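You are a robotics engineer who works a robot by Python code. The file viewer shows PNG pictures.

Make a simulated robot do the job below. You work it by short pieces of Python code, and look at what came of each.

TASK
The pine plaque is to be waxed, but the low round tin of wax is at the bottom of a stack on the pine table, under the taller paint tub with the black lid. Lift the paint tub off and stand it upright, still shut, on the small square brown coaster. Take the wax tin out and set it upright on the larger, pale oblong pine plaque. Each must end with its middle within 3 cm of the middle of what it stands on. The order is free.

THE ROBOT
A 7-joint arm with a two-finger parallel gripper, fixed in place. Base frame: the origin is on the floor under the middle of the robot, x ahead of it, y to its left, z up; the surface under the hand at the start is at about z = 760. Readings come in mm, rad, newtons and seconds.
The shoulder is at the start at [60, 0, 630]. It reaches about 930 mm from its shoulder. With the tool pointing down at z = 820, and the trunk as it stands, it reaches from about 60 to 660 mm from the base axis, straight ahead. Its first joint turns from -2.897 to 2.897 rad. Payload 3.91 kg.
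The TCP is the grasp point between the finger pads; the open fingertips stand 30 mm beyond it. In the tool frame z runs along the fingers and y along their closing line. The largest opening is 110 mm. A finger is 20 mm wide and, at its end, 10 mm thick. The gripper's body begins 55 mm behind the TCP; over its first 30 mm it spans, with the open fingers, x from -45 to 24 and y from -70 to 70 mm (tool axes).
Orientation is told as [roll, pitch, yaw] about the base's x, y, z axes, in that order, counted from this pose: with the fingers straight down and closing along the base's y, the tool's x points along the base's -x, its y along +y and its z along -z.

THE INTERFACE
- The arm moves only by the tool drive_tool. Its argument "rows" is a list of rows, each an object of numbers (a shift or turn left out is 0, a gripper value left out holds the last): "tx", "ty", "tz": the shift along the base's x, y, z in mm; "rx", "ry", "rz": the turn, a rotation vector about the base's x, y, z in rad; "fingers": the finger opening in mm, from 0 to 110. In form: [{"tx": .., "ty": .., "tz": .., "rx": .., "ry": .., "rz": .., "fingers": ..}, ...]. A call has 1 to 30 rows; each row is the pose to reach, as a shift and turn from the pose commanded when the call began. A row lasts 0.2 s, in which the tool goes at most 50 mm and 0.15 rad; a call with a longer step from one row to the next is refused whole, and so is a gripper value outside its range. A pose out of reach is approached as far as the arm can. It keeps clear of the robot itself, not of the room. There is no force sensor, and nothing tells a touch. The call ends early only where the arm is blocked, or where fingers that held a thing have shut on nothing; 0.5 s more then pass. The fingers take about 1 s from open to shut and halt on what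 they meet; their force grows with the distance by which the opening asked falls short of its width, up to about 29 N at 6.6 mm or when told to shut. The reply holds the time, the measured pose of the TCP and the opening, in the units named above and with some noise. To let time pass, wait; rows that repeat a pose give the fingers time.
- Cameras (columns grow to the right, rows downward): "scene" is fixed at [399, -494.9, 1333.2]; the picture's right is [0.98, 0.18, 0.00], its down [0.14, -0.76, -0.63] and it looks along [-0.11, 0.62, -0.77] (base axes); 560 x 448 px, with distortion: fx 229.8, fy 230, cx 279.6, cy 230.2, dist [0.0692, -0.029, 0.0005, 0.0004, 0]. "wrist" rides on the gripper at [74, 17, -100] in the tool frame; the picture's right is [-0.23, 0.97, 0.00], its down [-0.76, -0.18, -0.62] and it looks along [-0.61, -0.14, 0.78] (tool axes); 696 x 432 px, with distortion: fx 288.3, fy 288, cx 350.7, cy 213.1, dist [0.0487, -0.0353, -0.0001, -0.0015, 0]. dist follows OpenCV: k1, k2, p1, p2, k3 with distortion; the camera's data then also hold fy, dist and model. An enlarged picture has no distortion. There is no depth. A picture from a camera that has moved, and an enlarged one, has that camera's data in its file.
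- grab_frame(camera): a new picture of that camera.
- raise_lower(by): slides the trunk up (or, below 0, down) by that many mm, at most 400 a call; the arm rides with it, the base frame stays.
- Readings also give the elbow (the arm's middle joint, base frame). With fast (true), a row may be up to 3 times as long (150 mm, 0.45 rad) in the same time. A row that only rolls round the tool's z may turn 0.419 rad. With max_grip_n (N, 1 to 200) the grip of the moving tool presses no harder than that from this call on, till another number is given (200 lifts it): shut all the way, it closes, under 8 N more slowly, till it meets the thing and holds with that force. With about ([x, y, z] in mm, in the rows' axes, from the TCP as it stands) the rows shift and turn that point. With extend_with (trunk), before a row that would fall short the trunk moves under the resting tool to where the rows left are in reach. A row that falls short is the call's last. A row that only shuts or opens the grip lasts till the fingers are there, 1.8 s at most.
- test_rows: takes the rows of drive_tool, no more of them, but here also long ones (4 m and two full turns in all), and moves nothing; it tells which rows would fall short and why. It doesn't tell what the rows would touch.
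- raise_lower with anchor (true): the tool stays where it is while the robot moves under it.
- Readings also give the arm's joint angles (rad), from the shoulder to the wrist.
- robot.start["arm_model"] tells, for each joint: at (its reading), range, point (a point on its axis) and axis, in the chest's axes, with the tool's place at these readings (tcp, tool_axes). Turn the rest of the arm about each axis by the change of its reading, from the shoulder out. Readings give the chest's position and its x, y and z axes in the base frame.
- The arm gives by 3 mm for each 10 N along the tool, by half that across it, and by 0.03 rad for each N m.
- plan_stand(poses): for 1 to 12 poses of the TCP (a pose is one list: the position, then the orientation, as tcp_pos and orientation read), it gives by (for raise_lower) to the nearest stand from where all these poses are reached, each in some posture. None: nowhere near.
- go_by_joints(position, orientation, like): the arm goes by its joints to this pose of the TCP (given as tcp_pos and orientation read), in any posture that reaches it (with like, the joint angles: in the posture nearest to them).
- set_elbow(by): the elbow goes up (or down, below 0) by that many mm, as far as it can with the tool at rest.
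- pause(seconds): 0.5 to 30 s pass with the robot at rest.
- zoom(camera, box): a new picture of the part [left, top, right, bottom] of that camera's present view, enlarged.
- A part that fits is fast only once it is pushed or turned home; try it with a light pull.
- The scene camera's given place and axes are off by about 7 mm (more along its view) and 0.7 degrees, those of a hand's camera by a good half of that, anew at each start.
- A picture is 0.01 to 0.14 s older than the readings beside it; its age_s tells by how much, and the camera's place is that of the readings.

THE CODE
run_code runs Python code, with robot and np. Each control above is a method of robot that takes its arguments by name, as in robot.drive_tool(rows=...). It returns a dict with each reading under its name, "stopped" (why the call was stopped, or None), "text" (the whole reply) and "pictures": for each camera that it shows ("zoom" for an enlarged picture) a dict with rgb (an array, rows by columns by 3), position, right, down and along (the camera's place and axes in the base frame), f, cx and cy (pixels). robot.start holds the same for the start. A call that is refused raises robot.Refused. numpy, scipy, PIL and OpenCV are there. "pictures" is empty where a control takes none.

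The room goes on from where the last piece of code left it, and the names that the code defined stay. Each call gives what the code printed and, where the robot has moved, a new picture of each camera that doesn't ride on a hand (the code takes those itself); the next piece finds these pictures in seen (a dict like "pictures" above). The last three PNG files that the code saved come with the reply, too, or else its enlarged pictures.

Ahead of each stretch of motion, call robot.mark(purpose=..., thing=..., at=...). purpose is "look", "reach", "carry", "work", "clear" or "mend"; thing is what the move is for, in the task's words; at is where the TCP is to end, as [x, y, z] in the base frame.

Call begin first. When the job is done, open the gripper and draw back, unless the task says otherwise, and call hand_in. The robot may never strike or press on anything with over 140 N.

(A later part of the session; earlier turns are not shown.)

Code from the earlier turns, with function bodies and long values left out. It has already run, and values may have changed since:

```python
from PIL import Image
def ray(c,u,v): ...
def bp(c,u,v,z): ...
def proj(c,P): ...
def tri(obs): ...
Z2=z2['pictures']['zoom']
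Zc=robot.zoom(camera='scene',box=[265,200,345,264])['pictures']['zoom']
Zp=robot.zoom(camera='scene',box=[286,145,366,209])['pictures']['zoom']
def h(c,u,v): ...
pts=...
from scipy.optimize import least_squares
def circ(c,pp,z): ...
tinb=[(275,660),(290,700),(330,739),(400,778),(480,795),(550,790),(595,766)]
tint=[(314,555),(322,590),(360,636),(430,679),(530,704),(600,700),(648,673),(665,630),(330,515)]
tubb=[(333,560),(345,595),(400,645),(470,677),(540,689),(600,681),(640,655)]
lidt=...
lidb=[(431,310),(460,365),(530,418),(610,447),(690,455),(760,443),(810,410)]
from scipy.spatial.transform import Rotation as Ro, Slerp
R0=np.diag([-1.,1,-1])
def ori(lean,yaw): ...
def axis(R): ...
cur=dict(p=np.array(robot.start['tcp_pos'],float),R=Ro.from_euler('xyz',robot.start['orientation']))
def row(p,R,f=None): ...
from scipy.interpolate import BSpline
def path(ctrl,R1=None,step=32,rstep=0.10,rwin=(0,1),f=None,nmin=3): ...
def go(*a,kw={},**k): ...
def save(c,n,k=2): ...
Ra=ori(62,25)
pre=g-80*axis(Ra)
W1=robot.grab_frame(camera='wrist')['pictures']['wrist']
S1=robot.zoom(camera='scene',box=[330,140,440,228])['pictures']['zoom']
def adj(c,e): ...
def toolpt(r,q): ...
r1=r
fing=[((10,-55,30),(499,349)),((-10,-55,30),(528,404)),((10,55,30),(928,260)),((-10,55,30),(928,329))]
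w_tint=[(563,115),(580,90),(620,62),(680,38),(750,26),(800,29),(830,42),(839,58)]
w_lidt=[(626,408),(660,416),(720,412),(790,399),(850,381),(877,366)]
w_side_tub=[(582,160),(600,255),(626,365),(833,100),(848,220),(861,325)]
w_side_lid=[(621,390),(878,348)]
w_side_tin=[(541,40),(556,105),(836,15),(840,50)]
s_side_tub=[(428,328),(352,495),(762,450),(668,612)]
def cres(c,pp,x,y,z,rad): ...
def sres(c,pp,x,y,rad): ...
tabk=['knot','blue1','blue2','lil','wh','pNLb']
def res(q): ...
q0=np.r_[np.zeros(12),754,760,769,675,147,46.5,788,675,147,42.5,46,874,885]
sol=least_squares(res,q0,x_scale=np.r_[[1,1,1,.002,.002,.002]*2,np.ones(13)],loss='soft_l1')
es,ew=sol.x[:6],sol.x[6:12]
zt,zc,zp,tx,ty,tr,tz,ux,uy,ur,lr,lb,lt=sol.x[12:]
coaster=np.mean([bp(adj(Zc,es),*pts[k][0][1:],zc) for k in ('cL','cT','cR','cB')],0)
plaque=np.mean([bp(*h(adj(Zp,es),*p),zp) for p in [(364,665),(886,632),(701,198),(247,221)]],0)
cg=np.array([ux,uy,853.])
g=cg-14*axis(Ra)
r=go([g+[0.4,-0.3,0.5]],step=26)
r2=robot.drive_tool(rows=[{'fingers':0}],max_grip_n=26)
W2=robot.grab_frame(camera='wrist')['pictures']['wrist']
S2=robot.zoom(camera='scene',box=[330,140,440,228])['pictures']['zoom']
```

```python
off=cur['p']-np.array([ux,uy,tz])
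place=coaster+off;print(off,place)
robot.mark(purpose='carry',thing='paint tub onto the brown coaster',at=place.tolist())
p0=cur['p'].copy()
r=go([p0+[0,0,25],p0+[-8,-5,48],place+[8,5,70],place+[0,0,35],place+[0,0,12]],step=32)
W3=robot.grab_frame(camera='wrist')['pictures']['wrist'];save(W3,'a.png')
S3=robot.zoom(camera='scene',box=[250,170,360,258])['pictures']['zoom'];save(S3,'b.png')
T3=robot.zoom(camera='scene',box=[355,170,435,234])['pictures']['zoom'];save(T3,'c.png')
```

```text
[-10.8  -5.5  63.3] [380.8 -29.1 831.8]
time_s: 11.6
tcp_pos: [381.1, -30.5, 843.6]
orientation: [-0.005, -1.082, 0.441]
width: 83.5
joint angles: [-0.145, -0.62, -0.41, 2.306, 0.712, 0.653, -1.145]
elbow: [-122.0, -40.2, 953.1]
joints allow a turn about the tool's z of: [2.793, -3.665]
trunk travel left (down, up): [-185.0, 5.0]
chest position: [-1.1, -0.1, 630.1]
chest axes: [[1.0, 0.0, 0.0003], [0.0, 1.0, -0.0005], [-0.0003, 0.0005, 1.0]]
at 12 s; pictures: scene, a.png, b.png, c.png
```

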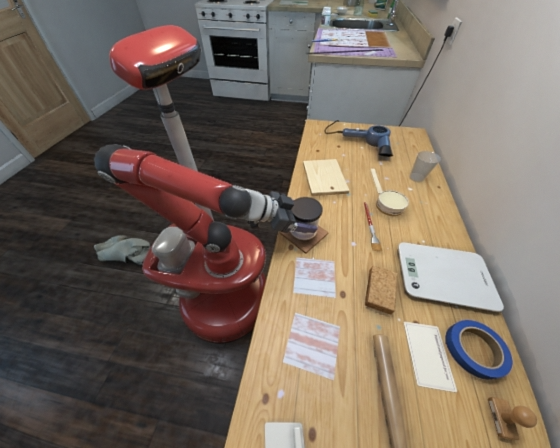

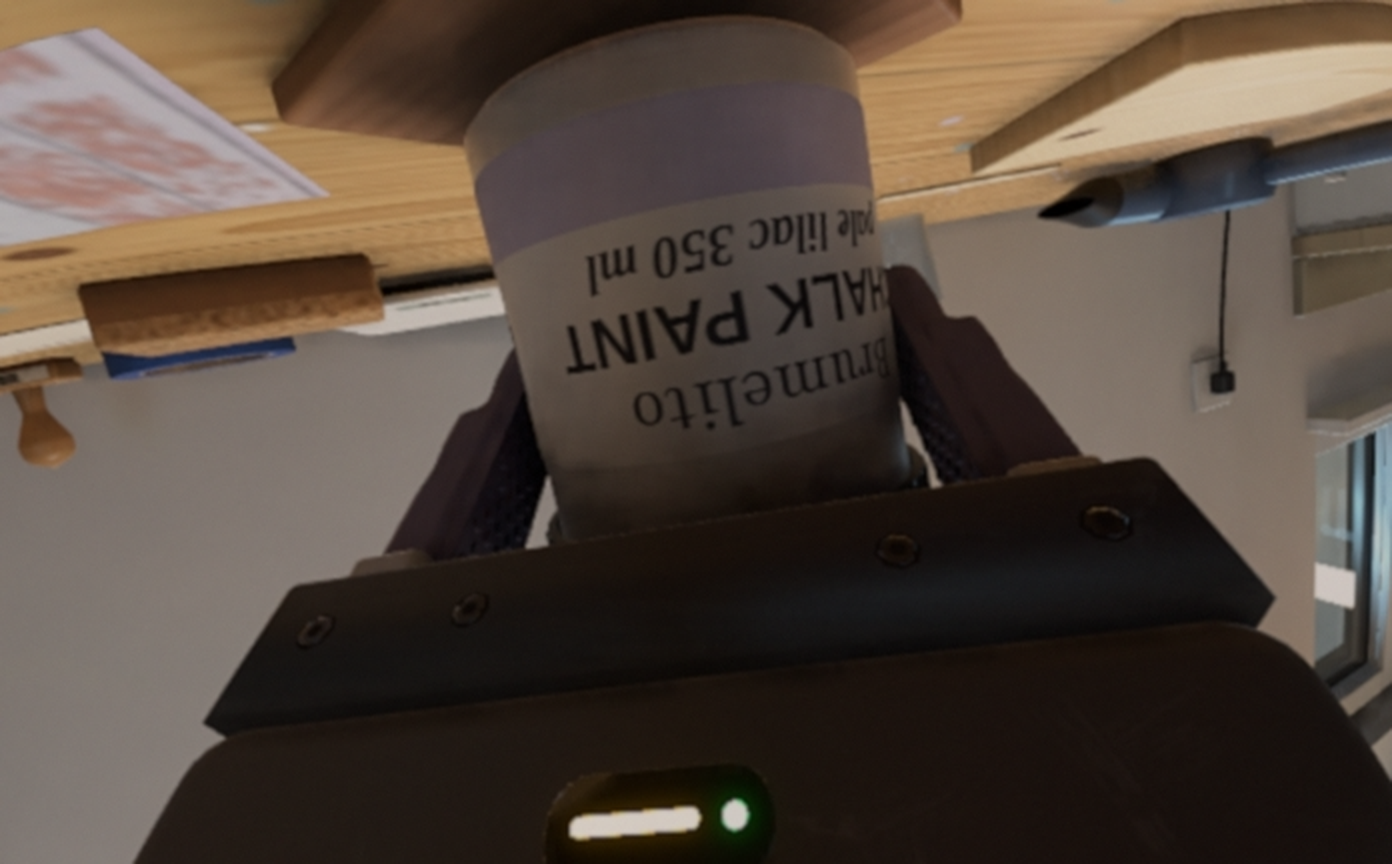

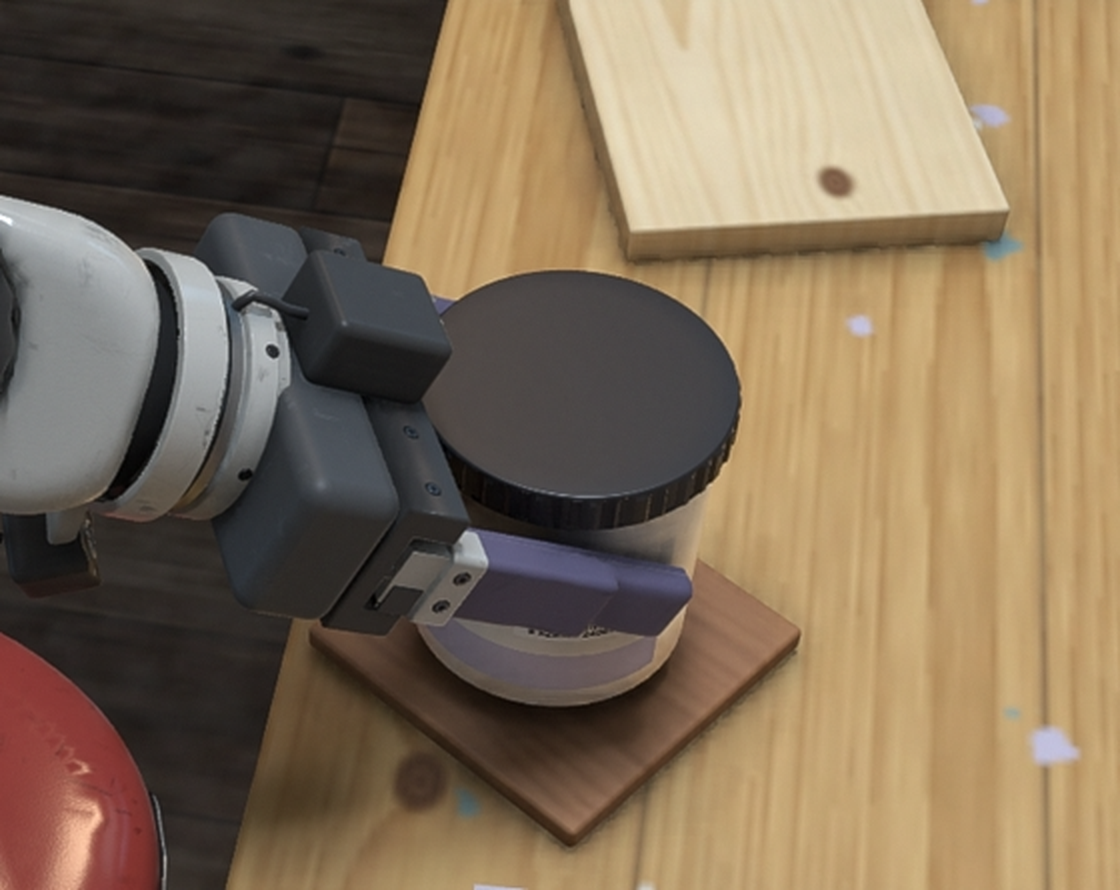

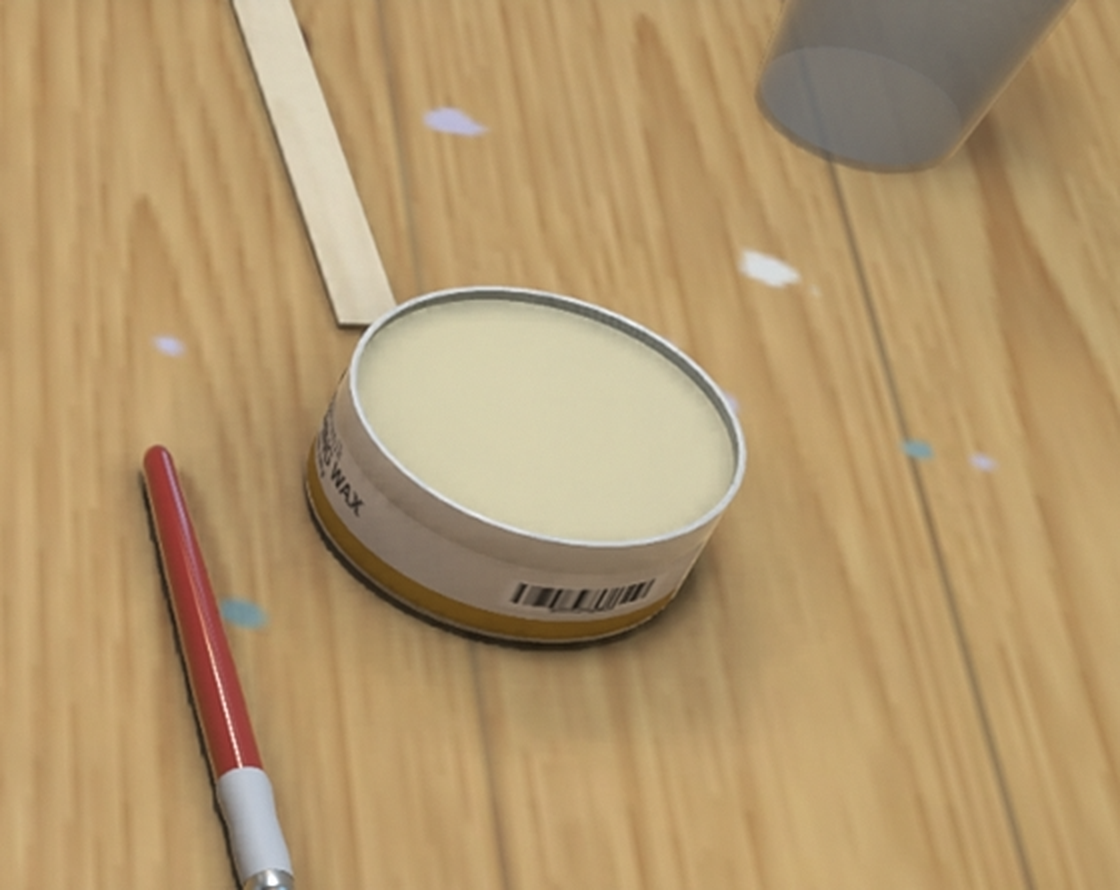

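```python
r3=r
W=adj(W3,ew);S=adj(S3,es)
for k,p in [('cB',(281,119)),('cT',(961,17)),('wh',(257,127)),('lil',(951,121)),('pNR',(972,173)),('pNL',(1182,66))]:
    o=pts[k];print(k,*tri([(adj(o[0][0],es),*o[0][1:]),(adj(o[1][0],ew),*o[1][1:]),h(W,*p)]))
c_=np.array(r3['tcp_pos'])-off;print('expected tub bottom',c_)
wb=[(485,100),(530,68),(600,37),(680,19),(740,15),(800,24),(840,45)]
sb=[(430,650),(470,682),(520,701),(570,706),(620,695),(665,665)]
sl_=[(450,300),(500,277),(570,270),(650,287),(715,335),(739,395),(715,455),(660,486),(590,496),(520,486),(460,455)]
def f(q):
    x,y,z,rb=q
    return np.r_[cres(W,wb,x,y,z,rb)/4,cres(S,sb,x,y,z,rb)/3,cres(S,sl_,x,y,lt+r3['tcp_pos'][2]-r2['tcp_pos'][2],lr-1)/3]
s_=least_squares(f,[*c_,42]);print(s_.x,s_.fun)
tt=[(350,385),(365,335),(420,298),(500,287),(600,307),(690,356),(745,440),(725,505),(670,538),(600,545),(500,526),(410,477),(365,425)]
print(circ(adj(T3,es),tt,tz))
print('stick',bp(*h(adj(T3,es),338,324),zt),bp(*h(adj(T3,es),403,324),zt),'brush',bp(*h(adj(T3,es),158,448),zt+6),bp(*h(adj(T3,es),240,770),zt+6))
```

```text
cB [404.8 -99.6 767.2] [0.871039391200622, 0.9406373559916871, 1.7154201372616174]
cT [378.5  52.6 766.6] [1.5362657577068752, 0.13838292373186253, 1.5469300159561987]
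wh [ 428.6 -110.4  759.6] [1.208938094345776, 0.8671243507842659, 1.6562258550768454]
lil [482.9 142.5 759.6] [0.9470173089105819, 0.7790762422531349, 1.0872521496314778]
pNR [532.5 199.3 773.9] [1.0655759641096982, 0.5438330551118307, 1.3094135825083988]
pNL [398.3 160.1 774.5] [0.9726036331540805, 0.47943661256450176, 1.1744154486608076]
expected tub bottom [391.9 -25.  780.3]
[388.  -22.5 777.7  39.5] [ 3.   1.2  0.7  0.  -0.6 -1.8 -2.1  1.1 -0.9 -1.5 -0.9 -0.1  1.9  1.9
  1.1  0.2 -0.  -0.7 -0.5 -0.  -1.1 -1.7 -1.3 -0.9]
(array([671.4, 151.9,  46. ]), np.float64(0.5317078451104322))
stick [638.6 218.1 761.9] [655.7 221.3 761.9] brush [587.  153.5 767.9] [600.5  46.2 767.9]
at 12 s; pictures: none, as the robot has not moved
```

```python
place=cur['p']+[2,0,-10.5]
robot.mark(purpose='carry',thing='paint tub onto the brown coaster',at=place.tolist())
r=go([place],step=8,nmin=4)
W4=robot.grab_frame(camera='wrist')['pictures']['wrist'];save(W4,'a.png')
S4=robot.zoom(camera='scene',box=[250,170,360,258])['pictures']['zoom'];save(S4,'b.png')
```

```text
time_s: 12.7
tcp_pos: [384.3, -29.5, 833.2]
orientation: [-0.004, -1.083, 0.438]
width: 83.5
joint angles: [-0.171, -0.614, -0.431, 2.33, 0.731, 0.62, -1.176]
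elbow: [-123.5, -45.8, 955.1]
joints allow a turn about the tool's z of: [2.967, -3.665]
trunk travel left (down, up): [-185.0, 5.0]
chest position: [-1.2, -0.1, 630.1]
chest axes: [[1.0, 0.0, 0.0004], [0.0, 1.0, -0.0005], [-0.0004, 0.0005, 1.0]]
at 13 s; pictures: scene, a.png, b.png
```

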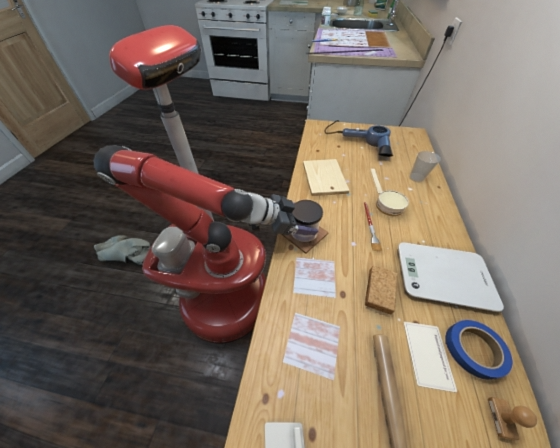

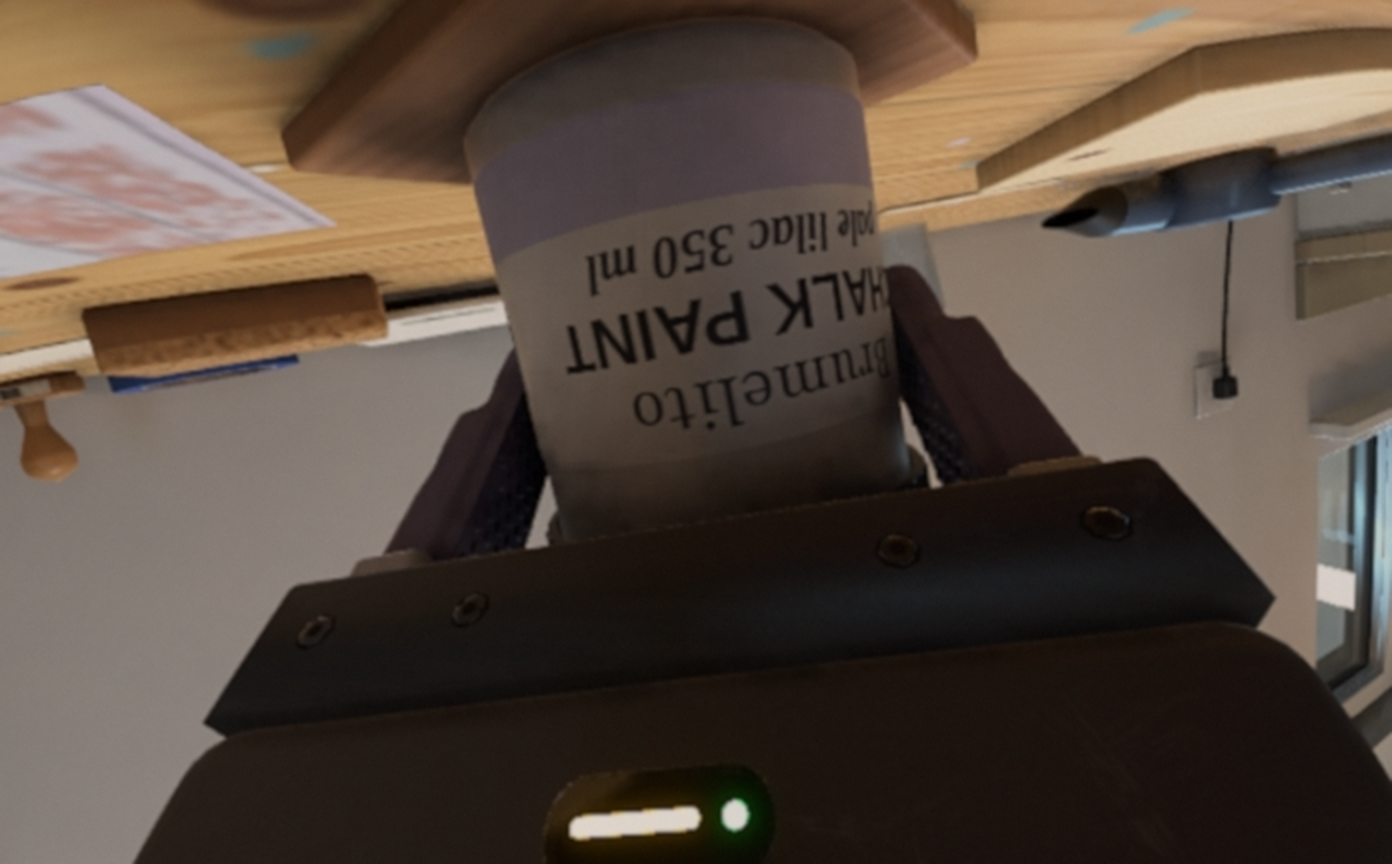

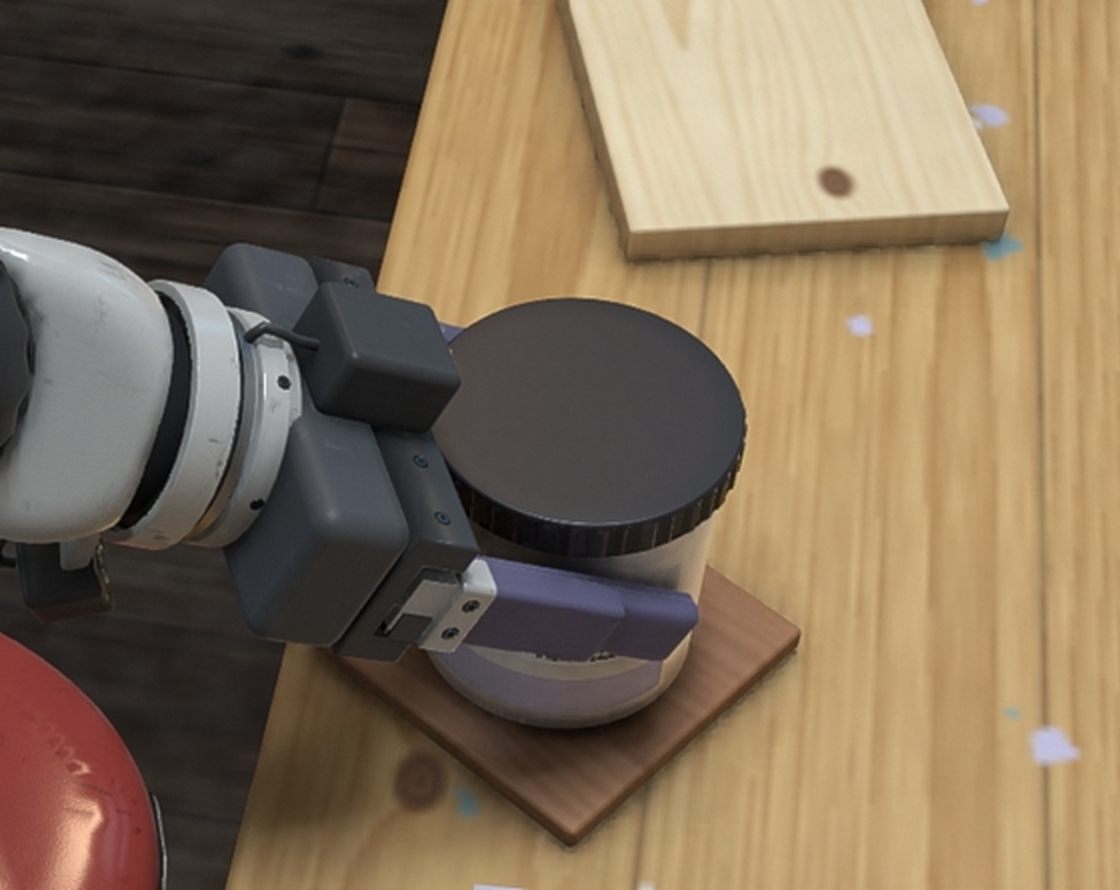

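```python
def box(x,y,z,n=7): return np.array(np.meshgrid(np.linspace(*x,n),np.linspace(*y,2*n),np.linspace(*z,n))).reshape(3,-1).T
HAND=np.vstack([box((-10,10),(55,68),(-55,30)),box((-10,10),(-68,-55),(-55,30)),box((-24,24),(-70,70),(-100,-55)),box((-45,45),(-45,45),(-230,-100)),box((50,100),(-5,40),(-130,-90))])
def clear(poses,c,rad,ztop):
    out=[]
    for p,R in poses:
        P=p+HAND@(R.as_matrix()@R0).T
        a=np.linalg.norm(P[:,:2]-c[:2],axis=1)-rad;b=P[:,2]-ztop
        out.append(np.min(np.where((a>0)&(b>0),np.hypot(a,b),np.maximum(a,b))))
    return np.array(out)
Rt=ori(30,20);ct=np.array([671.6,152.4,783.]);gt=ct-14*axis(Rt);pret=gt-60*axis(Rt);print(gt,pret)
tubc=np.array([393,-23.5,0]);p0=cur['p'].copy();hz=np.array([np.cos(np.radians(25)),np.sin(np.radians(25)),0])
ctrl=[p0-14*hz+[0,0,45],p0-14*hz+[0,0,115],p0+[110,110,135],pret-50*axis(Rt),pret]
rows,poses=path(ctrl,Rt,step=36,rwin=(0.15,0.8))
cl=clear(poses,tubc,46,868);print(len(rows),cl,robot.test_rows(rows=rows)['text'])
assert cl.min()>5
robot.mark(purpose='clear',thing='paint tub on the coaster',at=(p0-14*hz+[0,0,90]).tolist())
print(robot.drive_tool(rows=[{'fingers':110}])['text'])
robot.mark(purpose='reach',thing='wax tin',at=gt.tolist())
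r=go(ctrl,Rt,step=36,rwin=(0.15,0.8));r5=r
W5=robot.grab_frame(camera='wrist')['pictures']['wrist'];save(W5,'a.png')
S5=robot.zoom(camera='scene',box=[250,170,360,258])['pictures']['zoom'];save(S5,'b.png')
T5=robot.zoom(camera='scene',box=[340,150,440,230])['pictures']['zoom'];save(T5,'c.png')
```

```text
[665.  150.  795.1] [636.8 139.7 847.1]
20 [  8.2   8.2   8.2   8.2  15.4  38.8  53.4  62.3  73.9  85.8  89.8  90.2
  90.8  94.5  97.9 103.3 107.6 109.5 110.2 110.5] every row is in reach
time_s: 13.2
tcp_pos: [383.9, -29.1, 833.4]
orientation: [-0.005, -1.086, 0.437]
width: 109.9
joint angles: [-0.169, -0.614, -0.429, 2.332, 0.731, 0.62, -1.176]
elbow: [-123.5, -45.8, 955.1]
joints allow a turn about the tool's z of: [2.967, -3.665]
trunk travel left (down, up): [-185.0, 5.0]
chest position: [-1.3, -0.1, 630.1]
chest axes: [[1.0, 0.0, 0.0006], [0.0, 1.0, -0.0005], [-0.0006, 0.0005, 1.0]]
time_s: 18.2
tcp_pos: [637.3, 139.8, 847.4]
orientation: [-0.005, -0.523, 0.353]
width: 109.9
joint angles: [-0.063, 0.3, 0.211, 1.243, -0.017, 1.082, -0.099]
elbow: [205.1, 18.3, 976.0]
joints allow a turn about the tool's z of: [3.316, -3.316]
trunk travel left (down, up): [-185.0, 5.0]
chest position: [1.6, 0.9, 631.4]
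chest axes: [[1.0, 0.0, -0.0021], [0.0, 1.0, -0.0016], [0.0021, 0.0016, 1.0]]
at 18 s; pictures: scene, a.png, b.png, c.png
```

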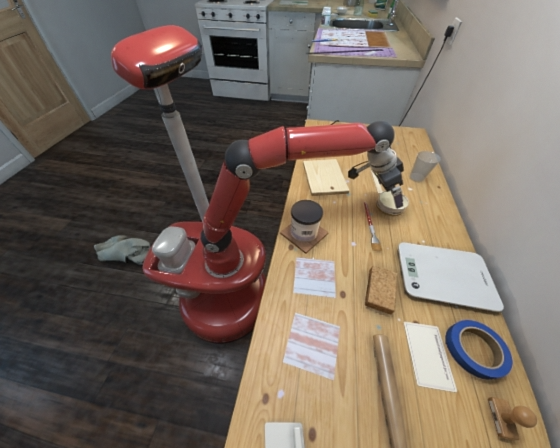

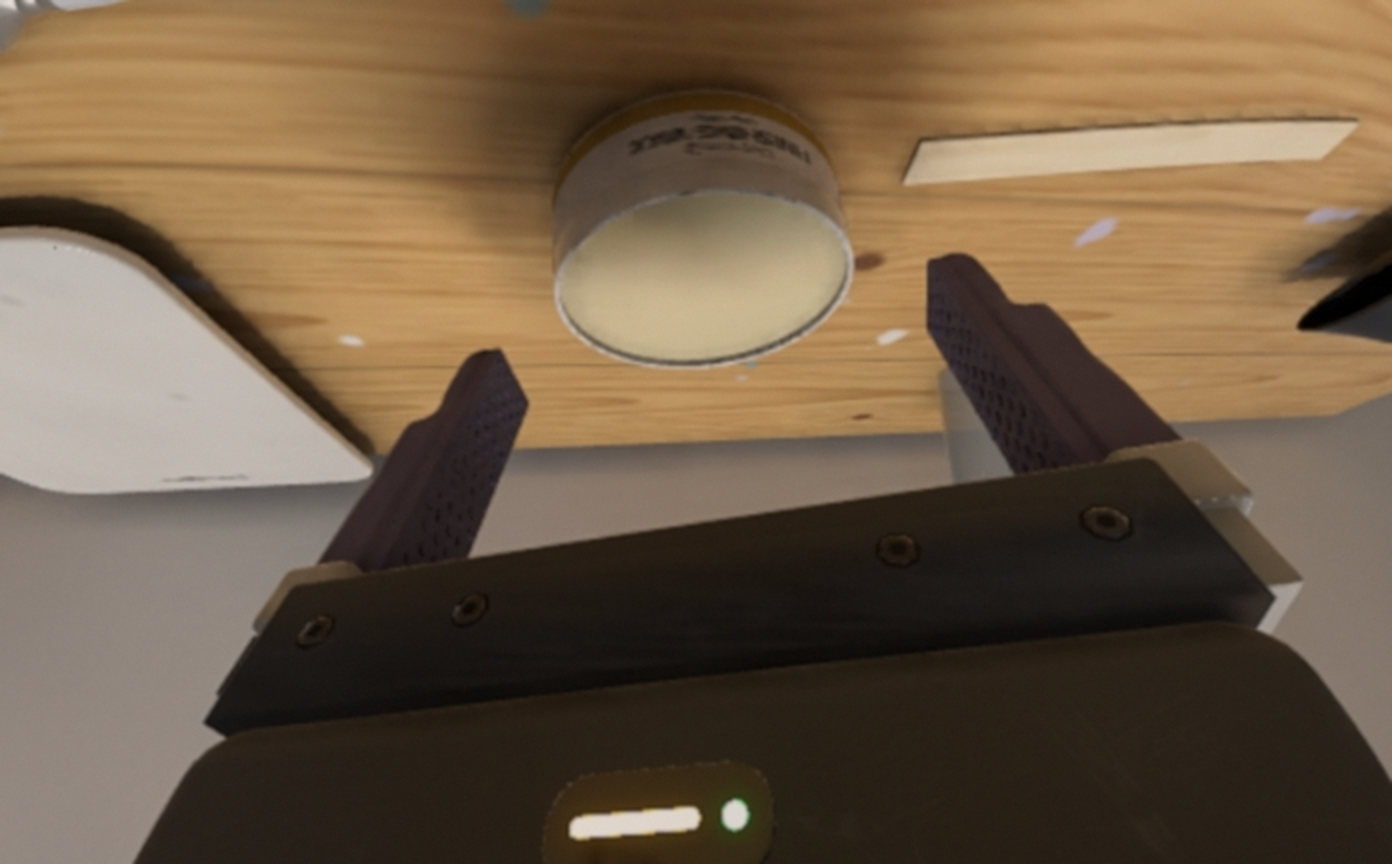

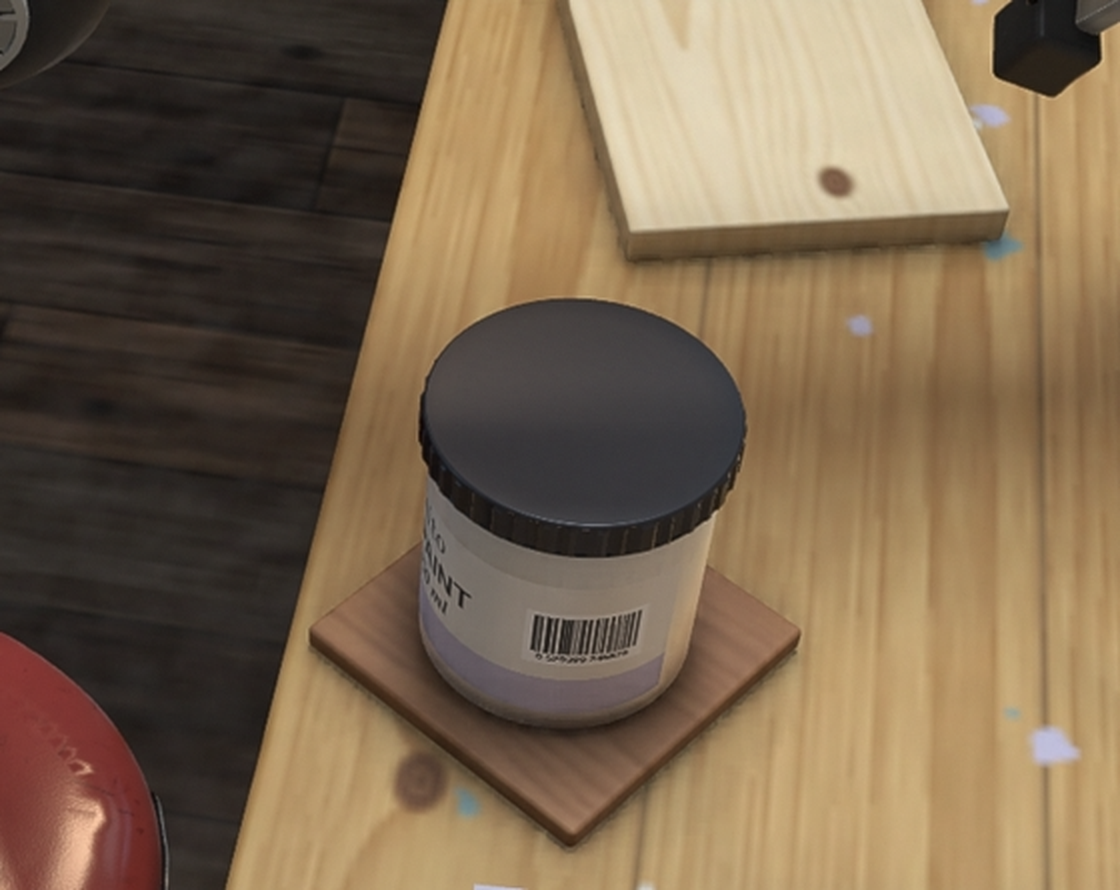

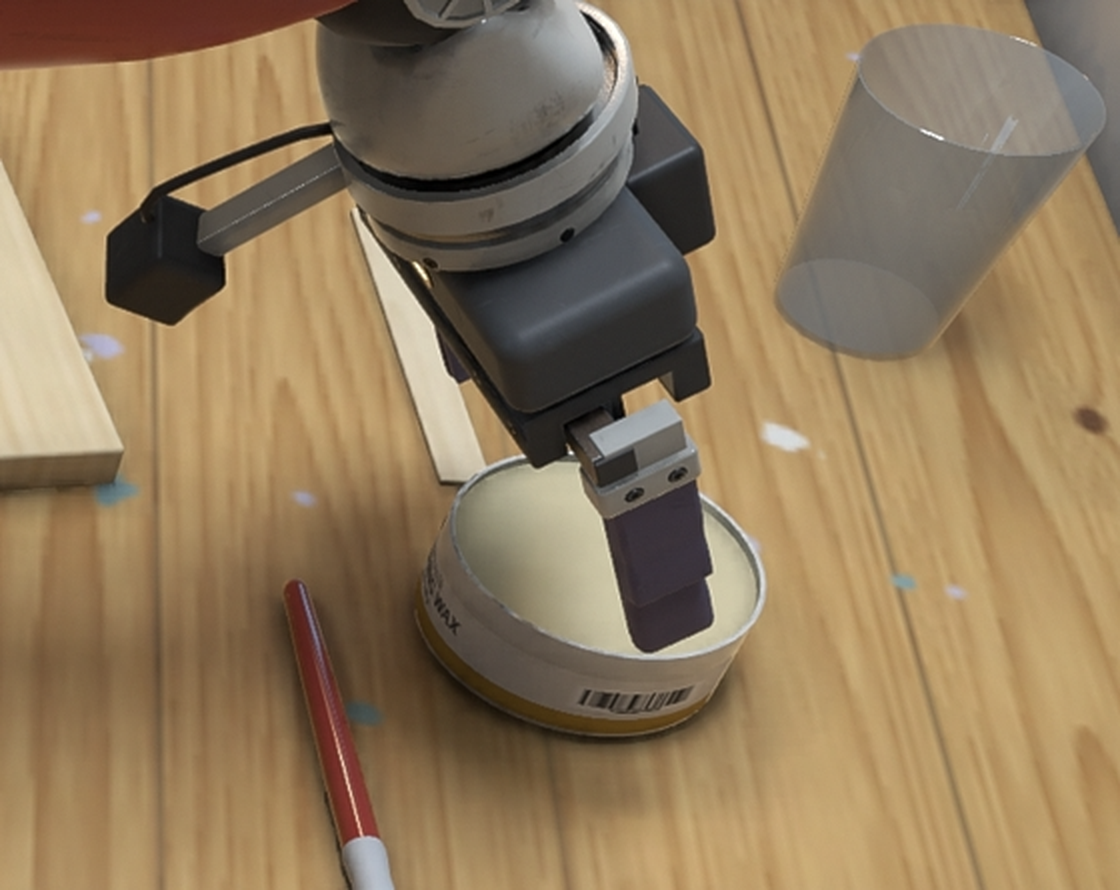

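```python
W=adj(W5,ew)
wt=[(556,290),(570,250),(620,212),(700,191),(770,194),(825,216),(852,260),(830,312),(770,350),(690,367),(620,358),(572,328)]
wbt=[(560,170),(590,127),(640,99),(700,89),(760,97),(810,126),(832,160)]
for z in (792,794,796,798):print(z,circ(W,wt,z))
for z in (758,760,762):print(z,circ(W,wbt,z))
for a,b in [((338,324),(920,140)),((454,121),(1096,232)),((768,268),(891,337))]:
    print(tri([h(adj(T3,es),*a),h(W,*b)]))
```

```text
792 (array([672.3, 152.1,  46.6]), np.float64(0.5237258566378173))
794 (array([669.4, 151.4,  45.7]), np.float64(0.5140228153171975))
796 (array([666.6, 150.7,  44.9]), np.float64(0.5043197740645837))
798 (array([663.7, 150. ,  44. ]), np.float64(0.49461673292756814))
758 (array([673.1, 152.4,  47.9]), np.float64(0.42911310785189727))
760 (array([670.9, 151.9,  47.2]), np.float64(0.4230671687579246))
762 (array([668.7, 151.4,  46.6]), np.float64(0.41702123031932814))
(array([638.2, 218.5, 760. ]), [1.5170642101586544, 1.5170642101584173])
(array([681.8, 322.5, 754.4]), [0.5403991787994411, 0.5403991787994488])
(array([757.9, 268. , 757.3]), [0.877417919559774, 0.8774179195598643])
at 18 s; pictures: none, as the robot has not moved
```

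```python
ct=np.array([671.0,152.0,784.]);gt=ct-14*axis(Rt)
robot.mark(purpose='reach',thing='wax tin',at=gt.tolist())
r=go([gt],step=20)
r6=robot.drive_tool(rows=[{'fingers':0}],max_grip_n=20);print(r6['text'])
W6=robot.grab_frame(camera='wrist')['pictures']['wrist'];save(W6,'a.png')
T6=robot.zoom(camera='scene',box=[340,150,440,230])['pictures']['zoom'];save(T6,'c.png')
```

```text
time_s: 19.5
tcp_pos: [664.7, 148.4, 795.3]
orientation: [-0.005, -0.523, 0.353]
width: 109.9
joint angles: [-0.079, 0.375, 0.206, 1.283, -0.035, 0.967, -0.091]
elbow: [232.6, 20.8, 965.4]
joints allow a turn about the tool's z of: [3.316, -3.316]
trunk travel left (down, up): [-185.0, 5.0]
chest position: [1.9, 0.9, 631.4]
chest axes: [[1.0, 0.0, -0.0025], [0.0, 1.0, -0.0017], [0.0025, 0.0017, 1.0]]
time_s: 21.2
tcp_pos: [664.3, 148.7, 795.4]
orientation: [-0.001, -0.526, 0.352]
width: 91.2
joint angles: [-0.075, 0.374, 0.208, 1.286, -0.03, 0.963, -0.093]
elbow: [233.4, 21.9, 966.3]
joints allow a turn about the tool's z of: [3.316, -3.316]
trunk travel left (down, up): [-185.0, 5.0]
chest position: [1.8, 0.9, 631.4]
chest axes: [[1.0, 0.0, -0.0024], [0.0, 1.0, -0.0016], [0.0024, 0.0016, 1.0]]
at 21 s; pictures: scene, a.png, c.png
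```

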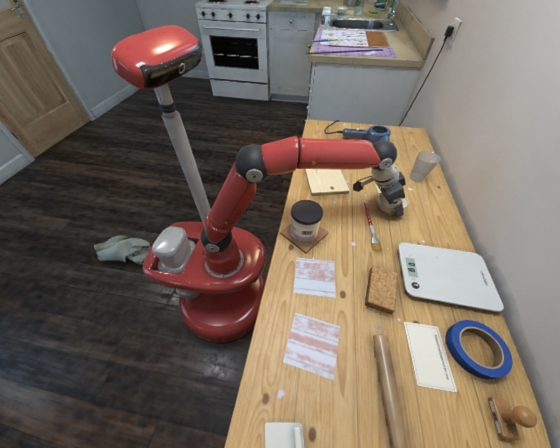

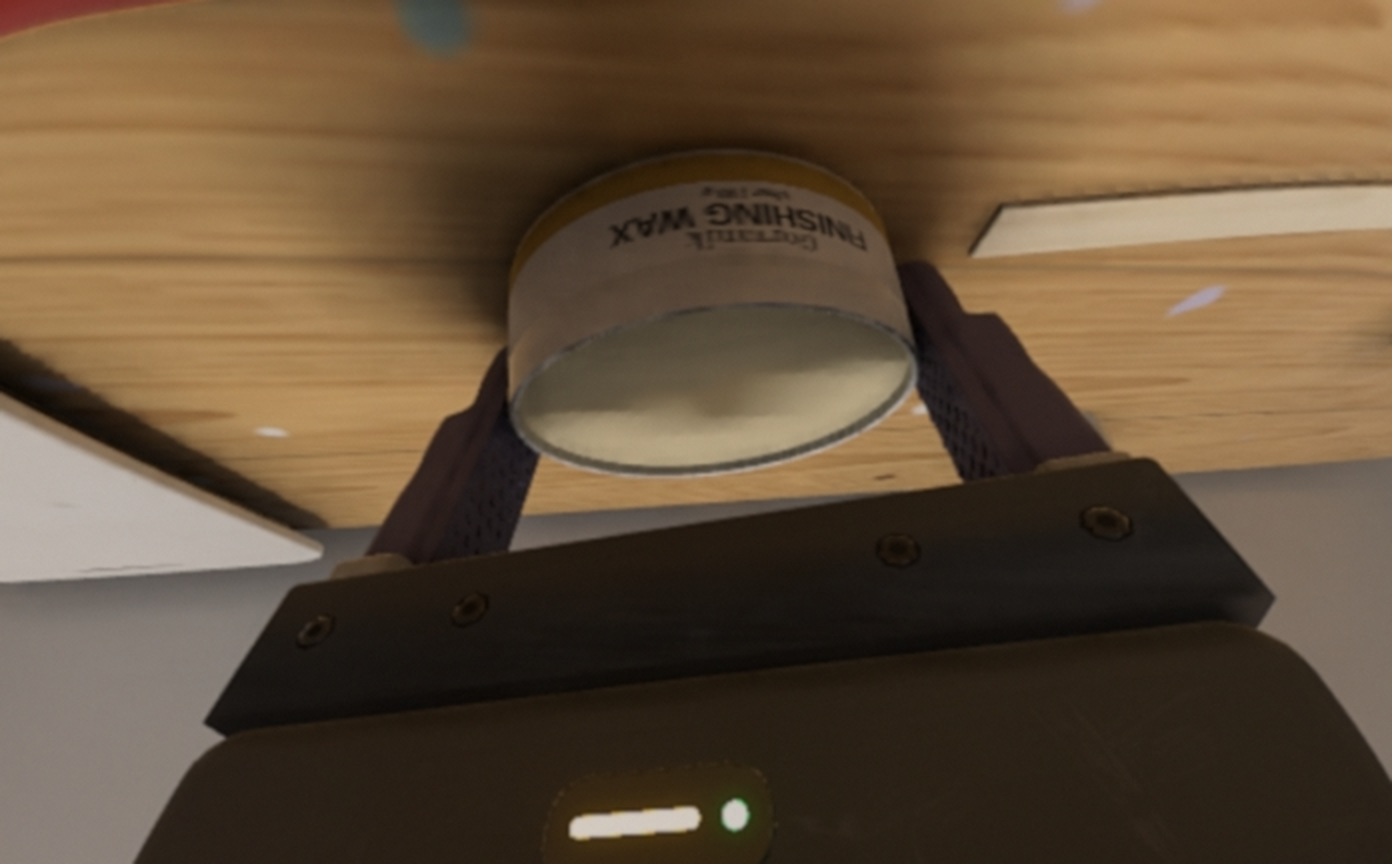

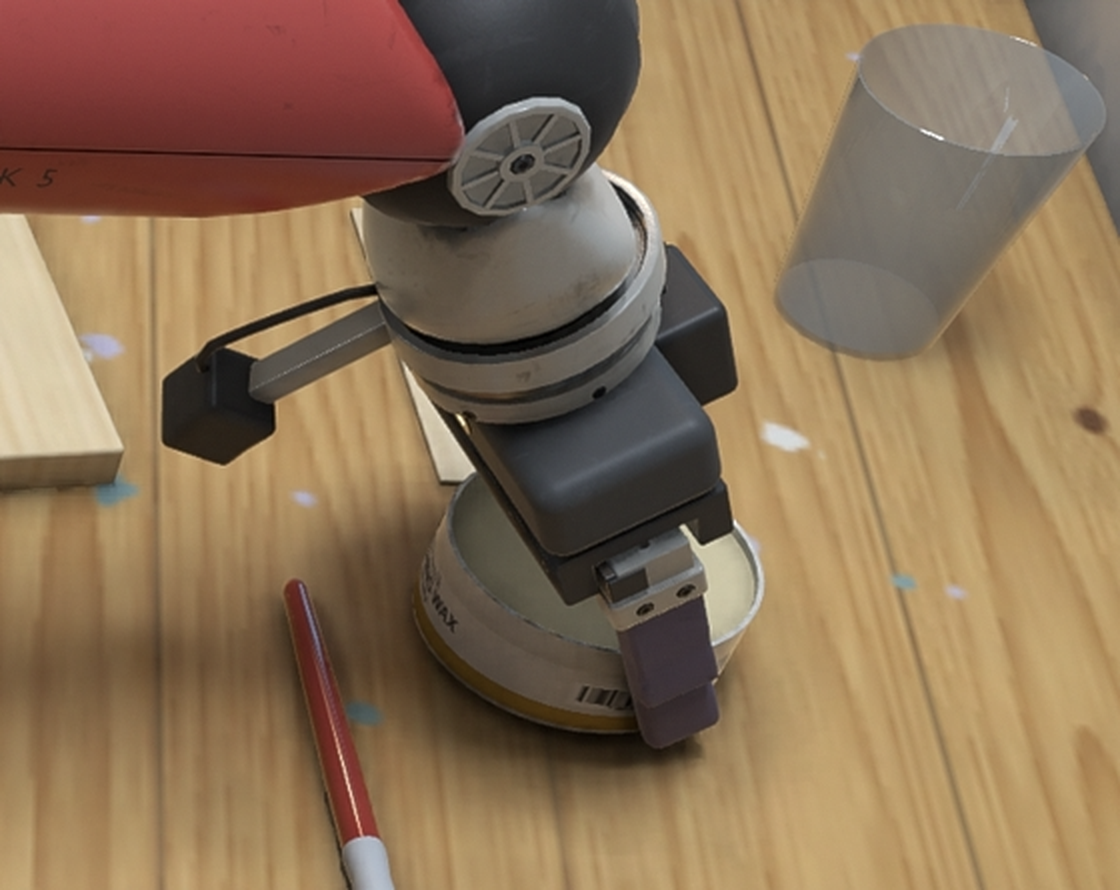

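```python
Rp=ori(30,30);pt=np.array([plaque[0],plaque[1],784+13.4])-14*axis(Rp);p0=cur['p'].copy()
ctrl=[p0+[0,0,28],p0+[-6,3,58],pt+[6,-3,48],pt+[0,0,22],pt]
rows,poses=path(ctrl,Rp,step=28,rwin=(0.15,0.85));cl=clear(poses,tubc,46,868);print(len(rows),cl.min())
assert cl.min()>30
robot.mark(purpose='carry',thing='wax tin onto the pine plaque',at=pt.tolist())
r7=go(ctrl,Rp,step=28,rwin=(0.15,0.85))
W7=robot.grab_frame(camera='wrist')['pictures']['wrist'];save(W7,'a.png')
T7=robot.zoom(camera='scene',box=[286,145,366,209])['pictures']['zoom'];save(T7,'c.png')
```

```text
19 123.37187784472674
time_s: 25.3
tcp_pos: [432.0, 270.7, 811.1]
orientation: [0.0, -0.518, 0.52]
width: 91.2
joint angles: [-0.269, -0.082, 0.36, 1.805, -0.033, 0.895, 0.127]
elbow: [63.5, 11.5, 1008.6]
joints allow a turn about the tool's z of: [2.967, -3.142]
trunk travel left (down, up): [-185.0, 5.0]
chest position: [0.5, 1.2, 629.9]
chest axes: [[1.0, 0.0, -0.0007], [0.0, 1.0, -0.0019], [0.0007, 0.0019, 1.0]]
at 25 s; pictures: scene, a.png, c.png
```

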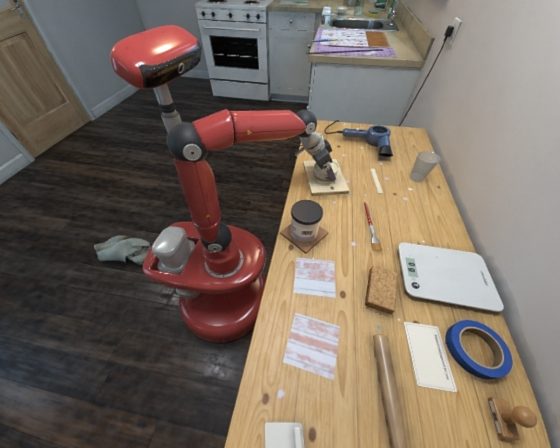

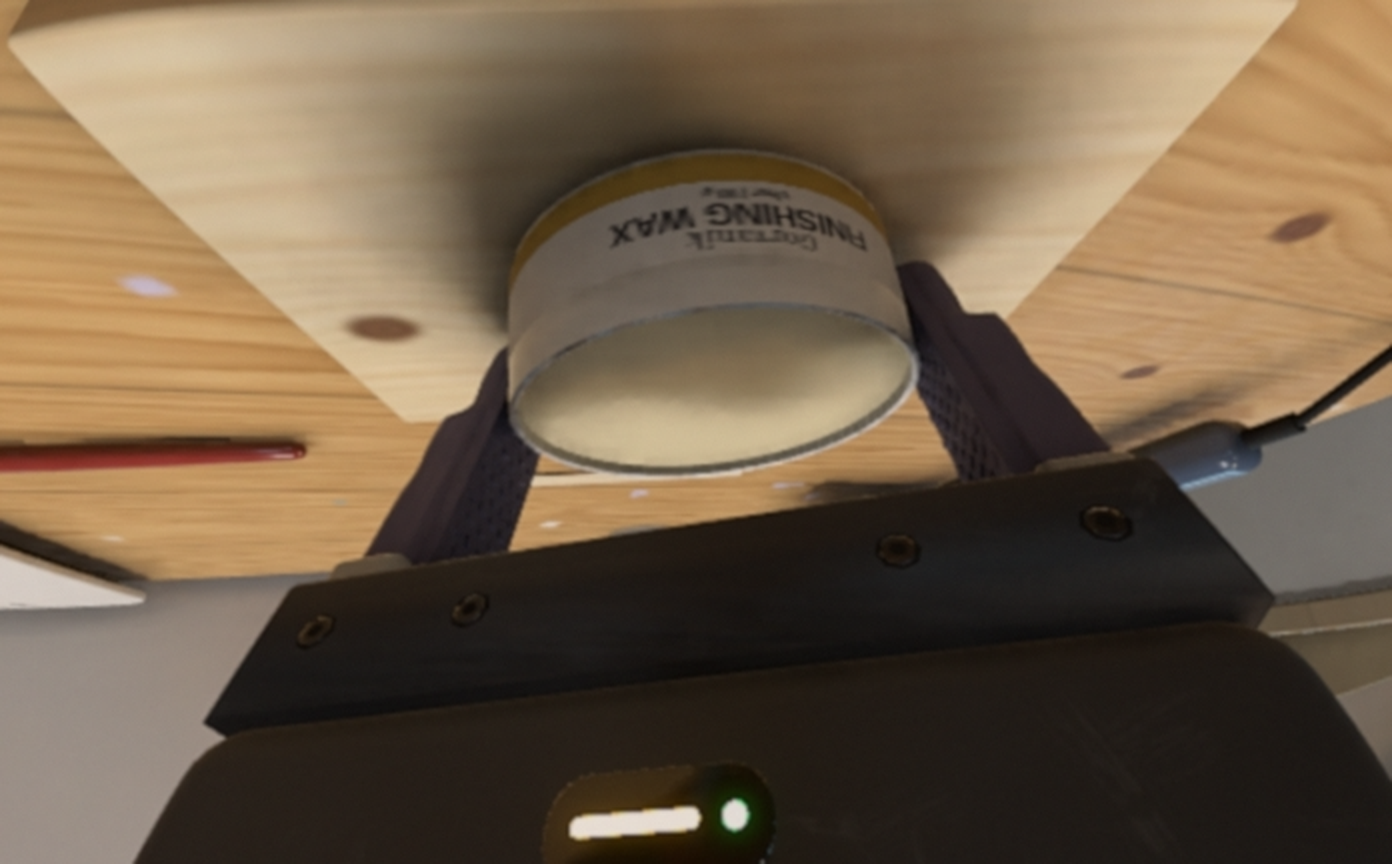

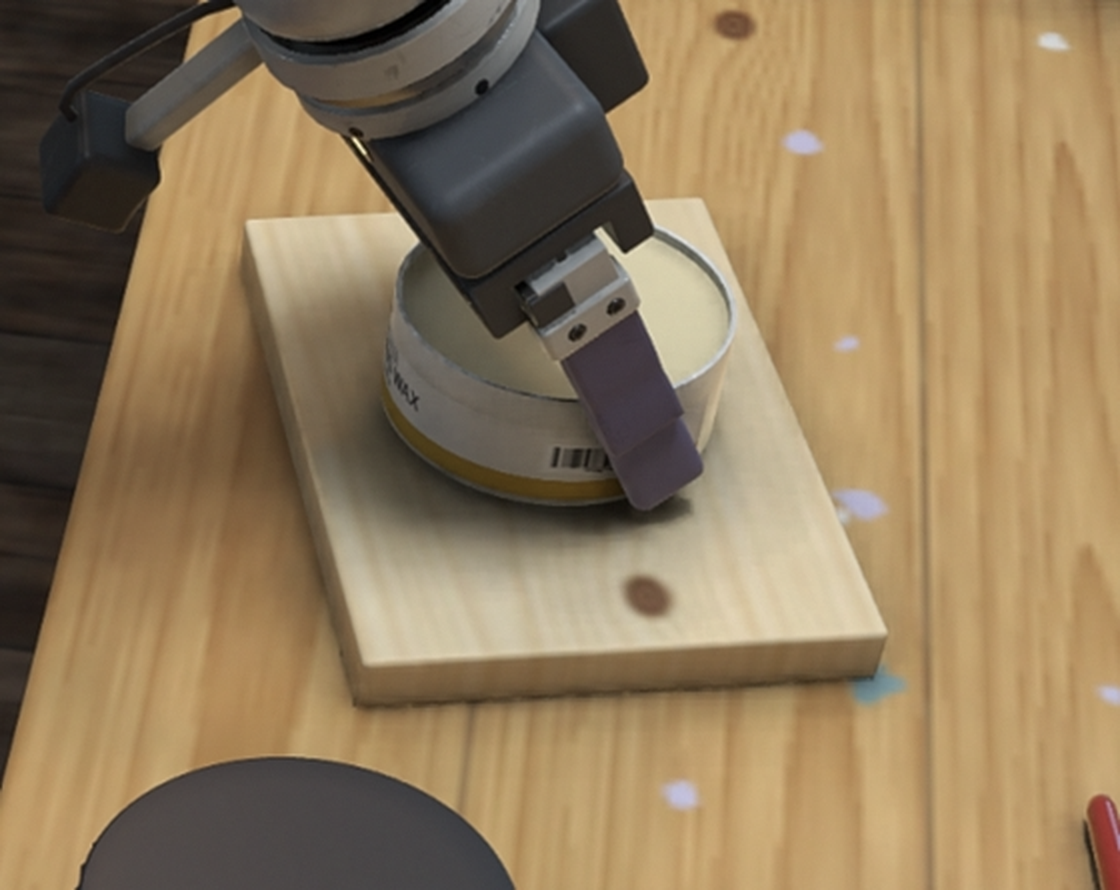

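```python
end=cur['p']-110*axis(Rp)+[0,0,35]
robot.mark(purpose='clear',thing='wax tin on the pine plaque',at=end.tolist())
print(robot.drive_tool(rows=[{'fingers':110}])['width'])
r8=go([cur['p']-55*axis(Rp),end],step=32)
F1=robot.zoom(camera='scene',box=[286,145,366,209])['pictures']['zoom'];save(F1,'a.png')
F2=robot.zoom(camera='scene',box=[270,130,450,274])['pictures']['zoom'];save(F2,'b.png')
F3=robot.zoom(camera='scene',box=[250,170,360,258])['pictures']['zoom'];save(F3,'c.png')
```

```text
109.9
time_s: 28.4
tcp_pos: [383.7, 243.6, 938.7]
orientation: [-0.004, -0.526, 0.522]
width: 109.9
joint angles: [-0.267, -0.188, 0.325, 1.531, 0.017, 1.262, 0.082]
elbow: [24.6, 1.2, 1008.1]
joints allow a turn about the tool's z of: [3.142, -3.142]
trunk travel left (down, up): [-185.0, 5.0]
chest position: [0.3, 1.2, 629.9]
chest axes: [[1.0, 0.0, -0.0004], [0.0, 1.0, -0.0018], [0.0004, 0.0018, 1.0]]
at 28 s; pictures: scene, a.png, b.png, c.png
```

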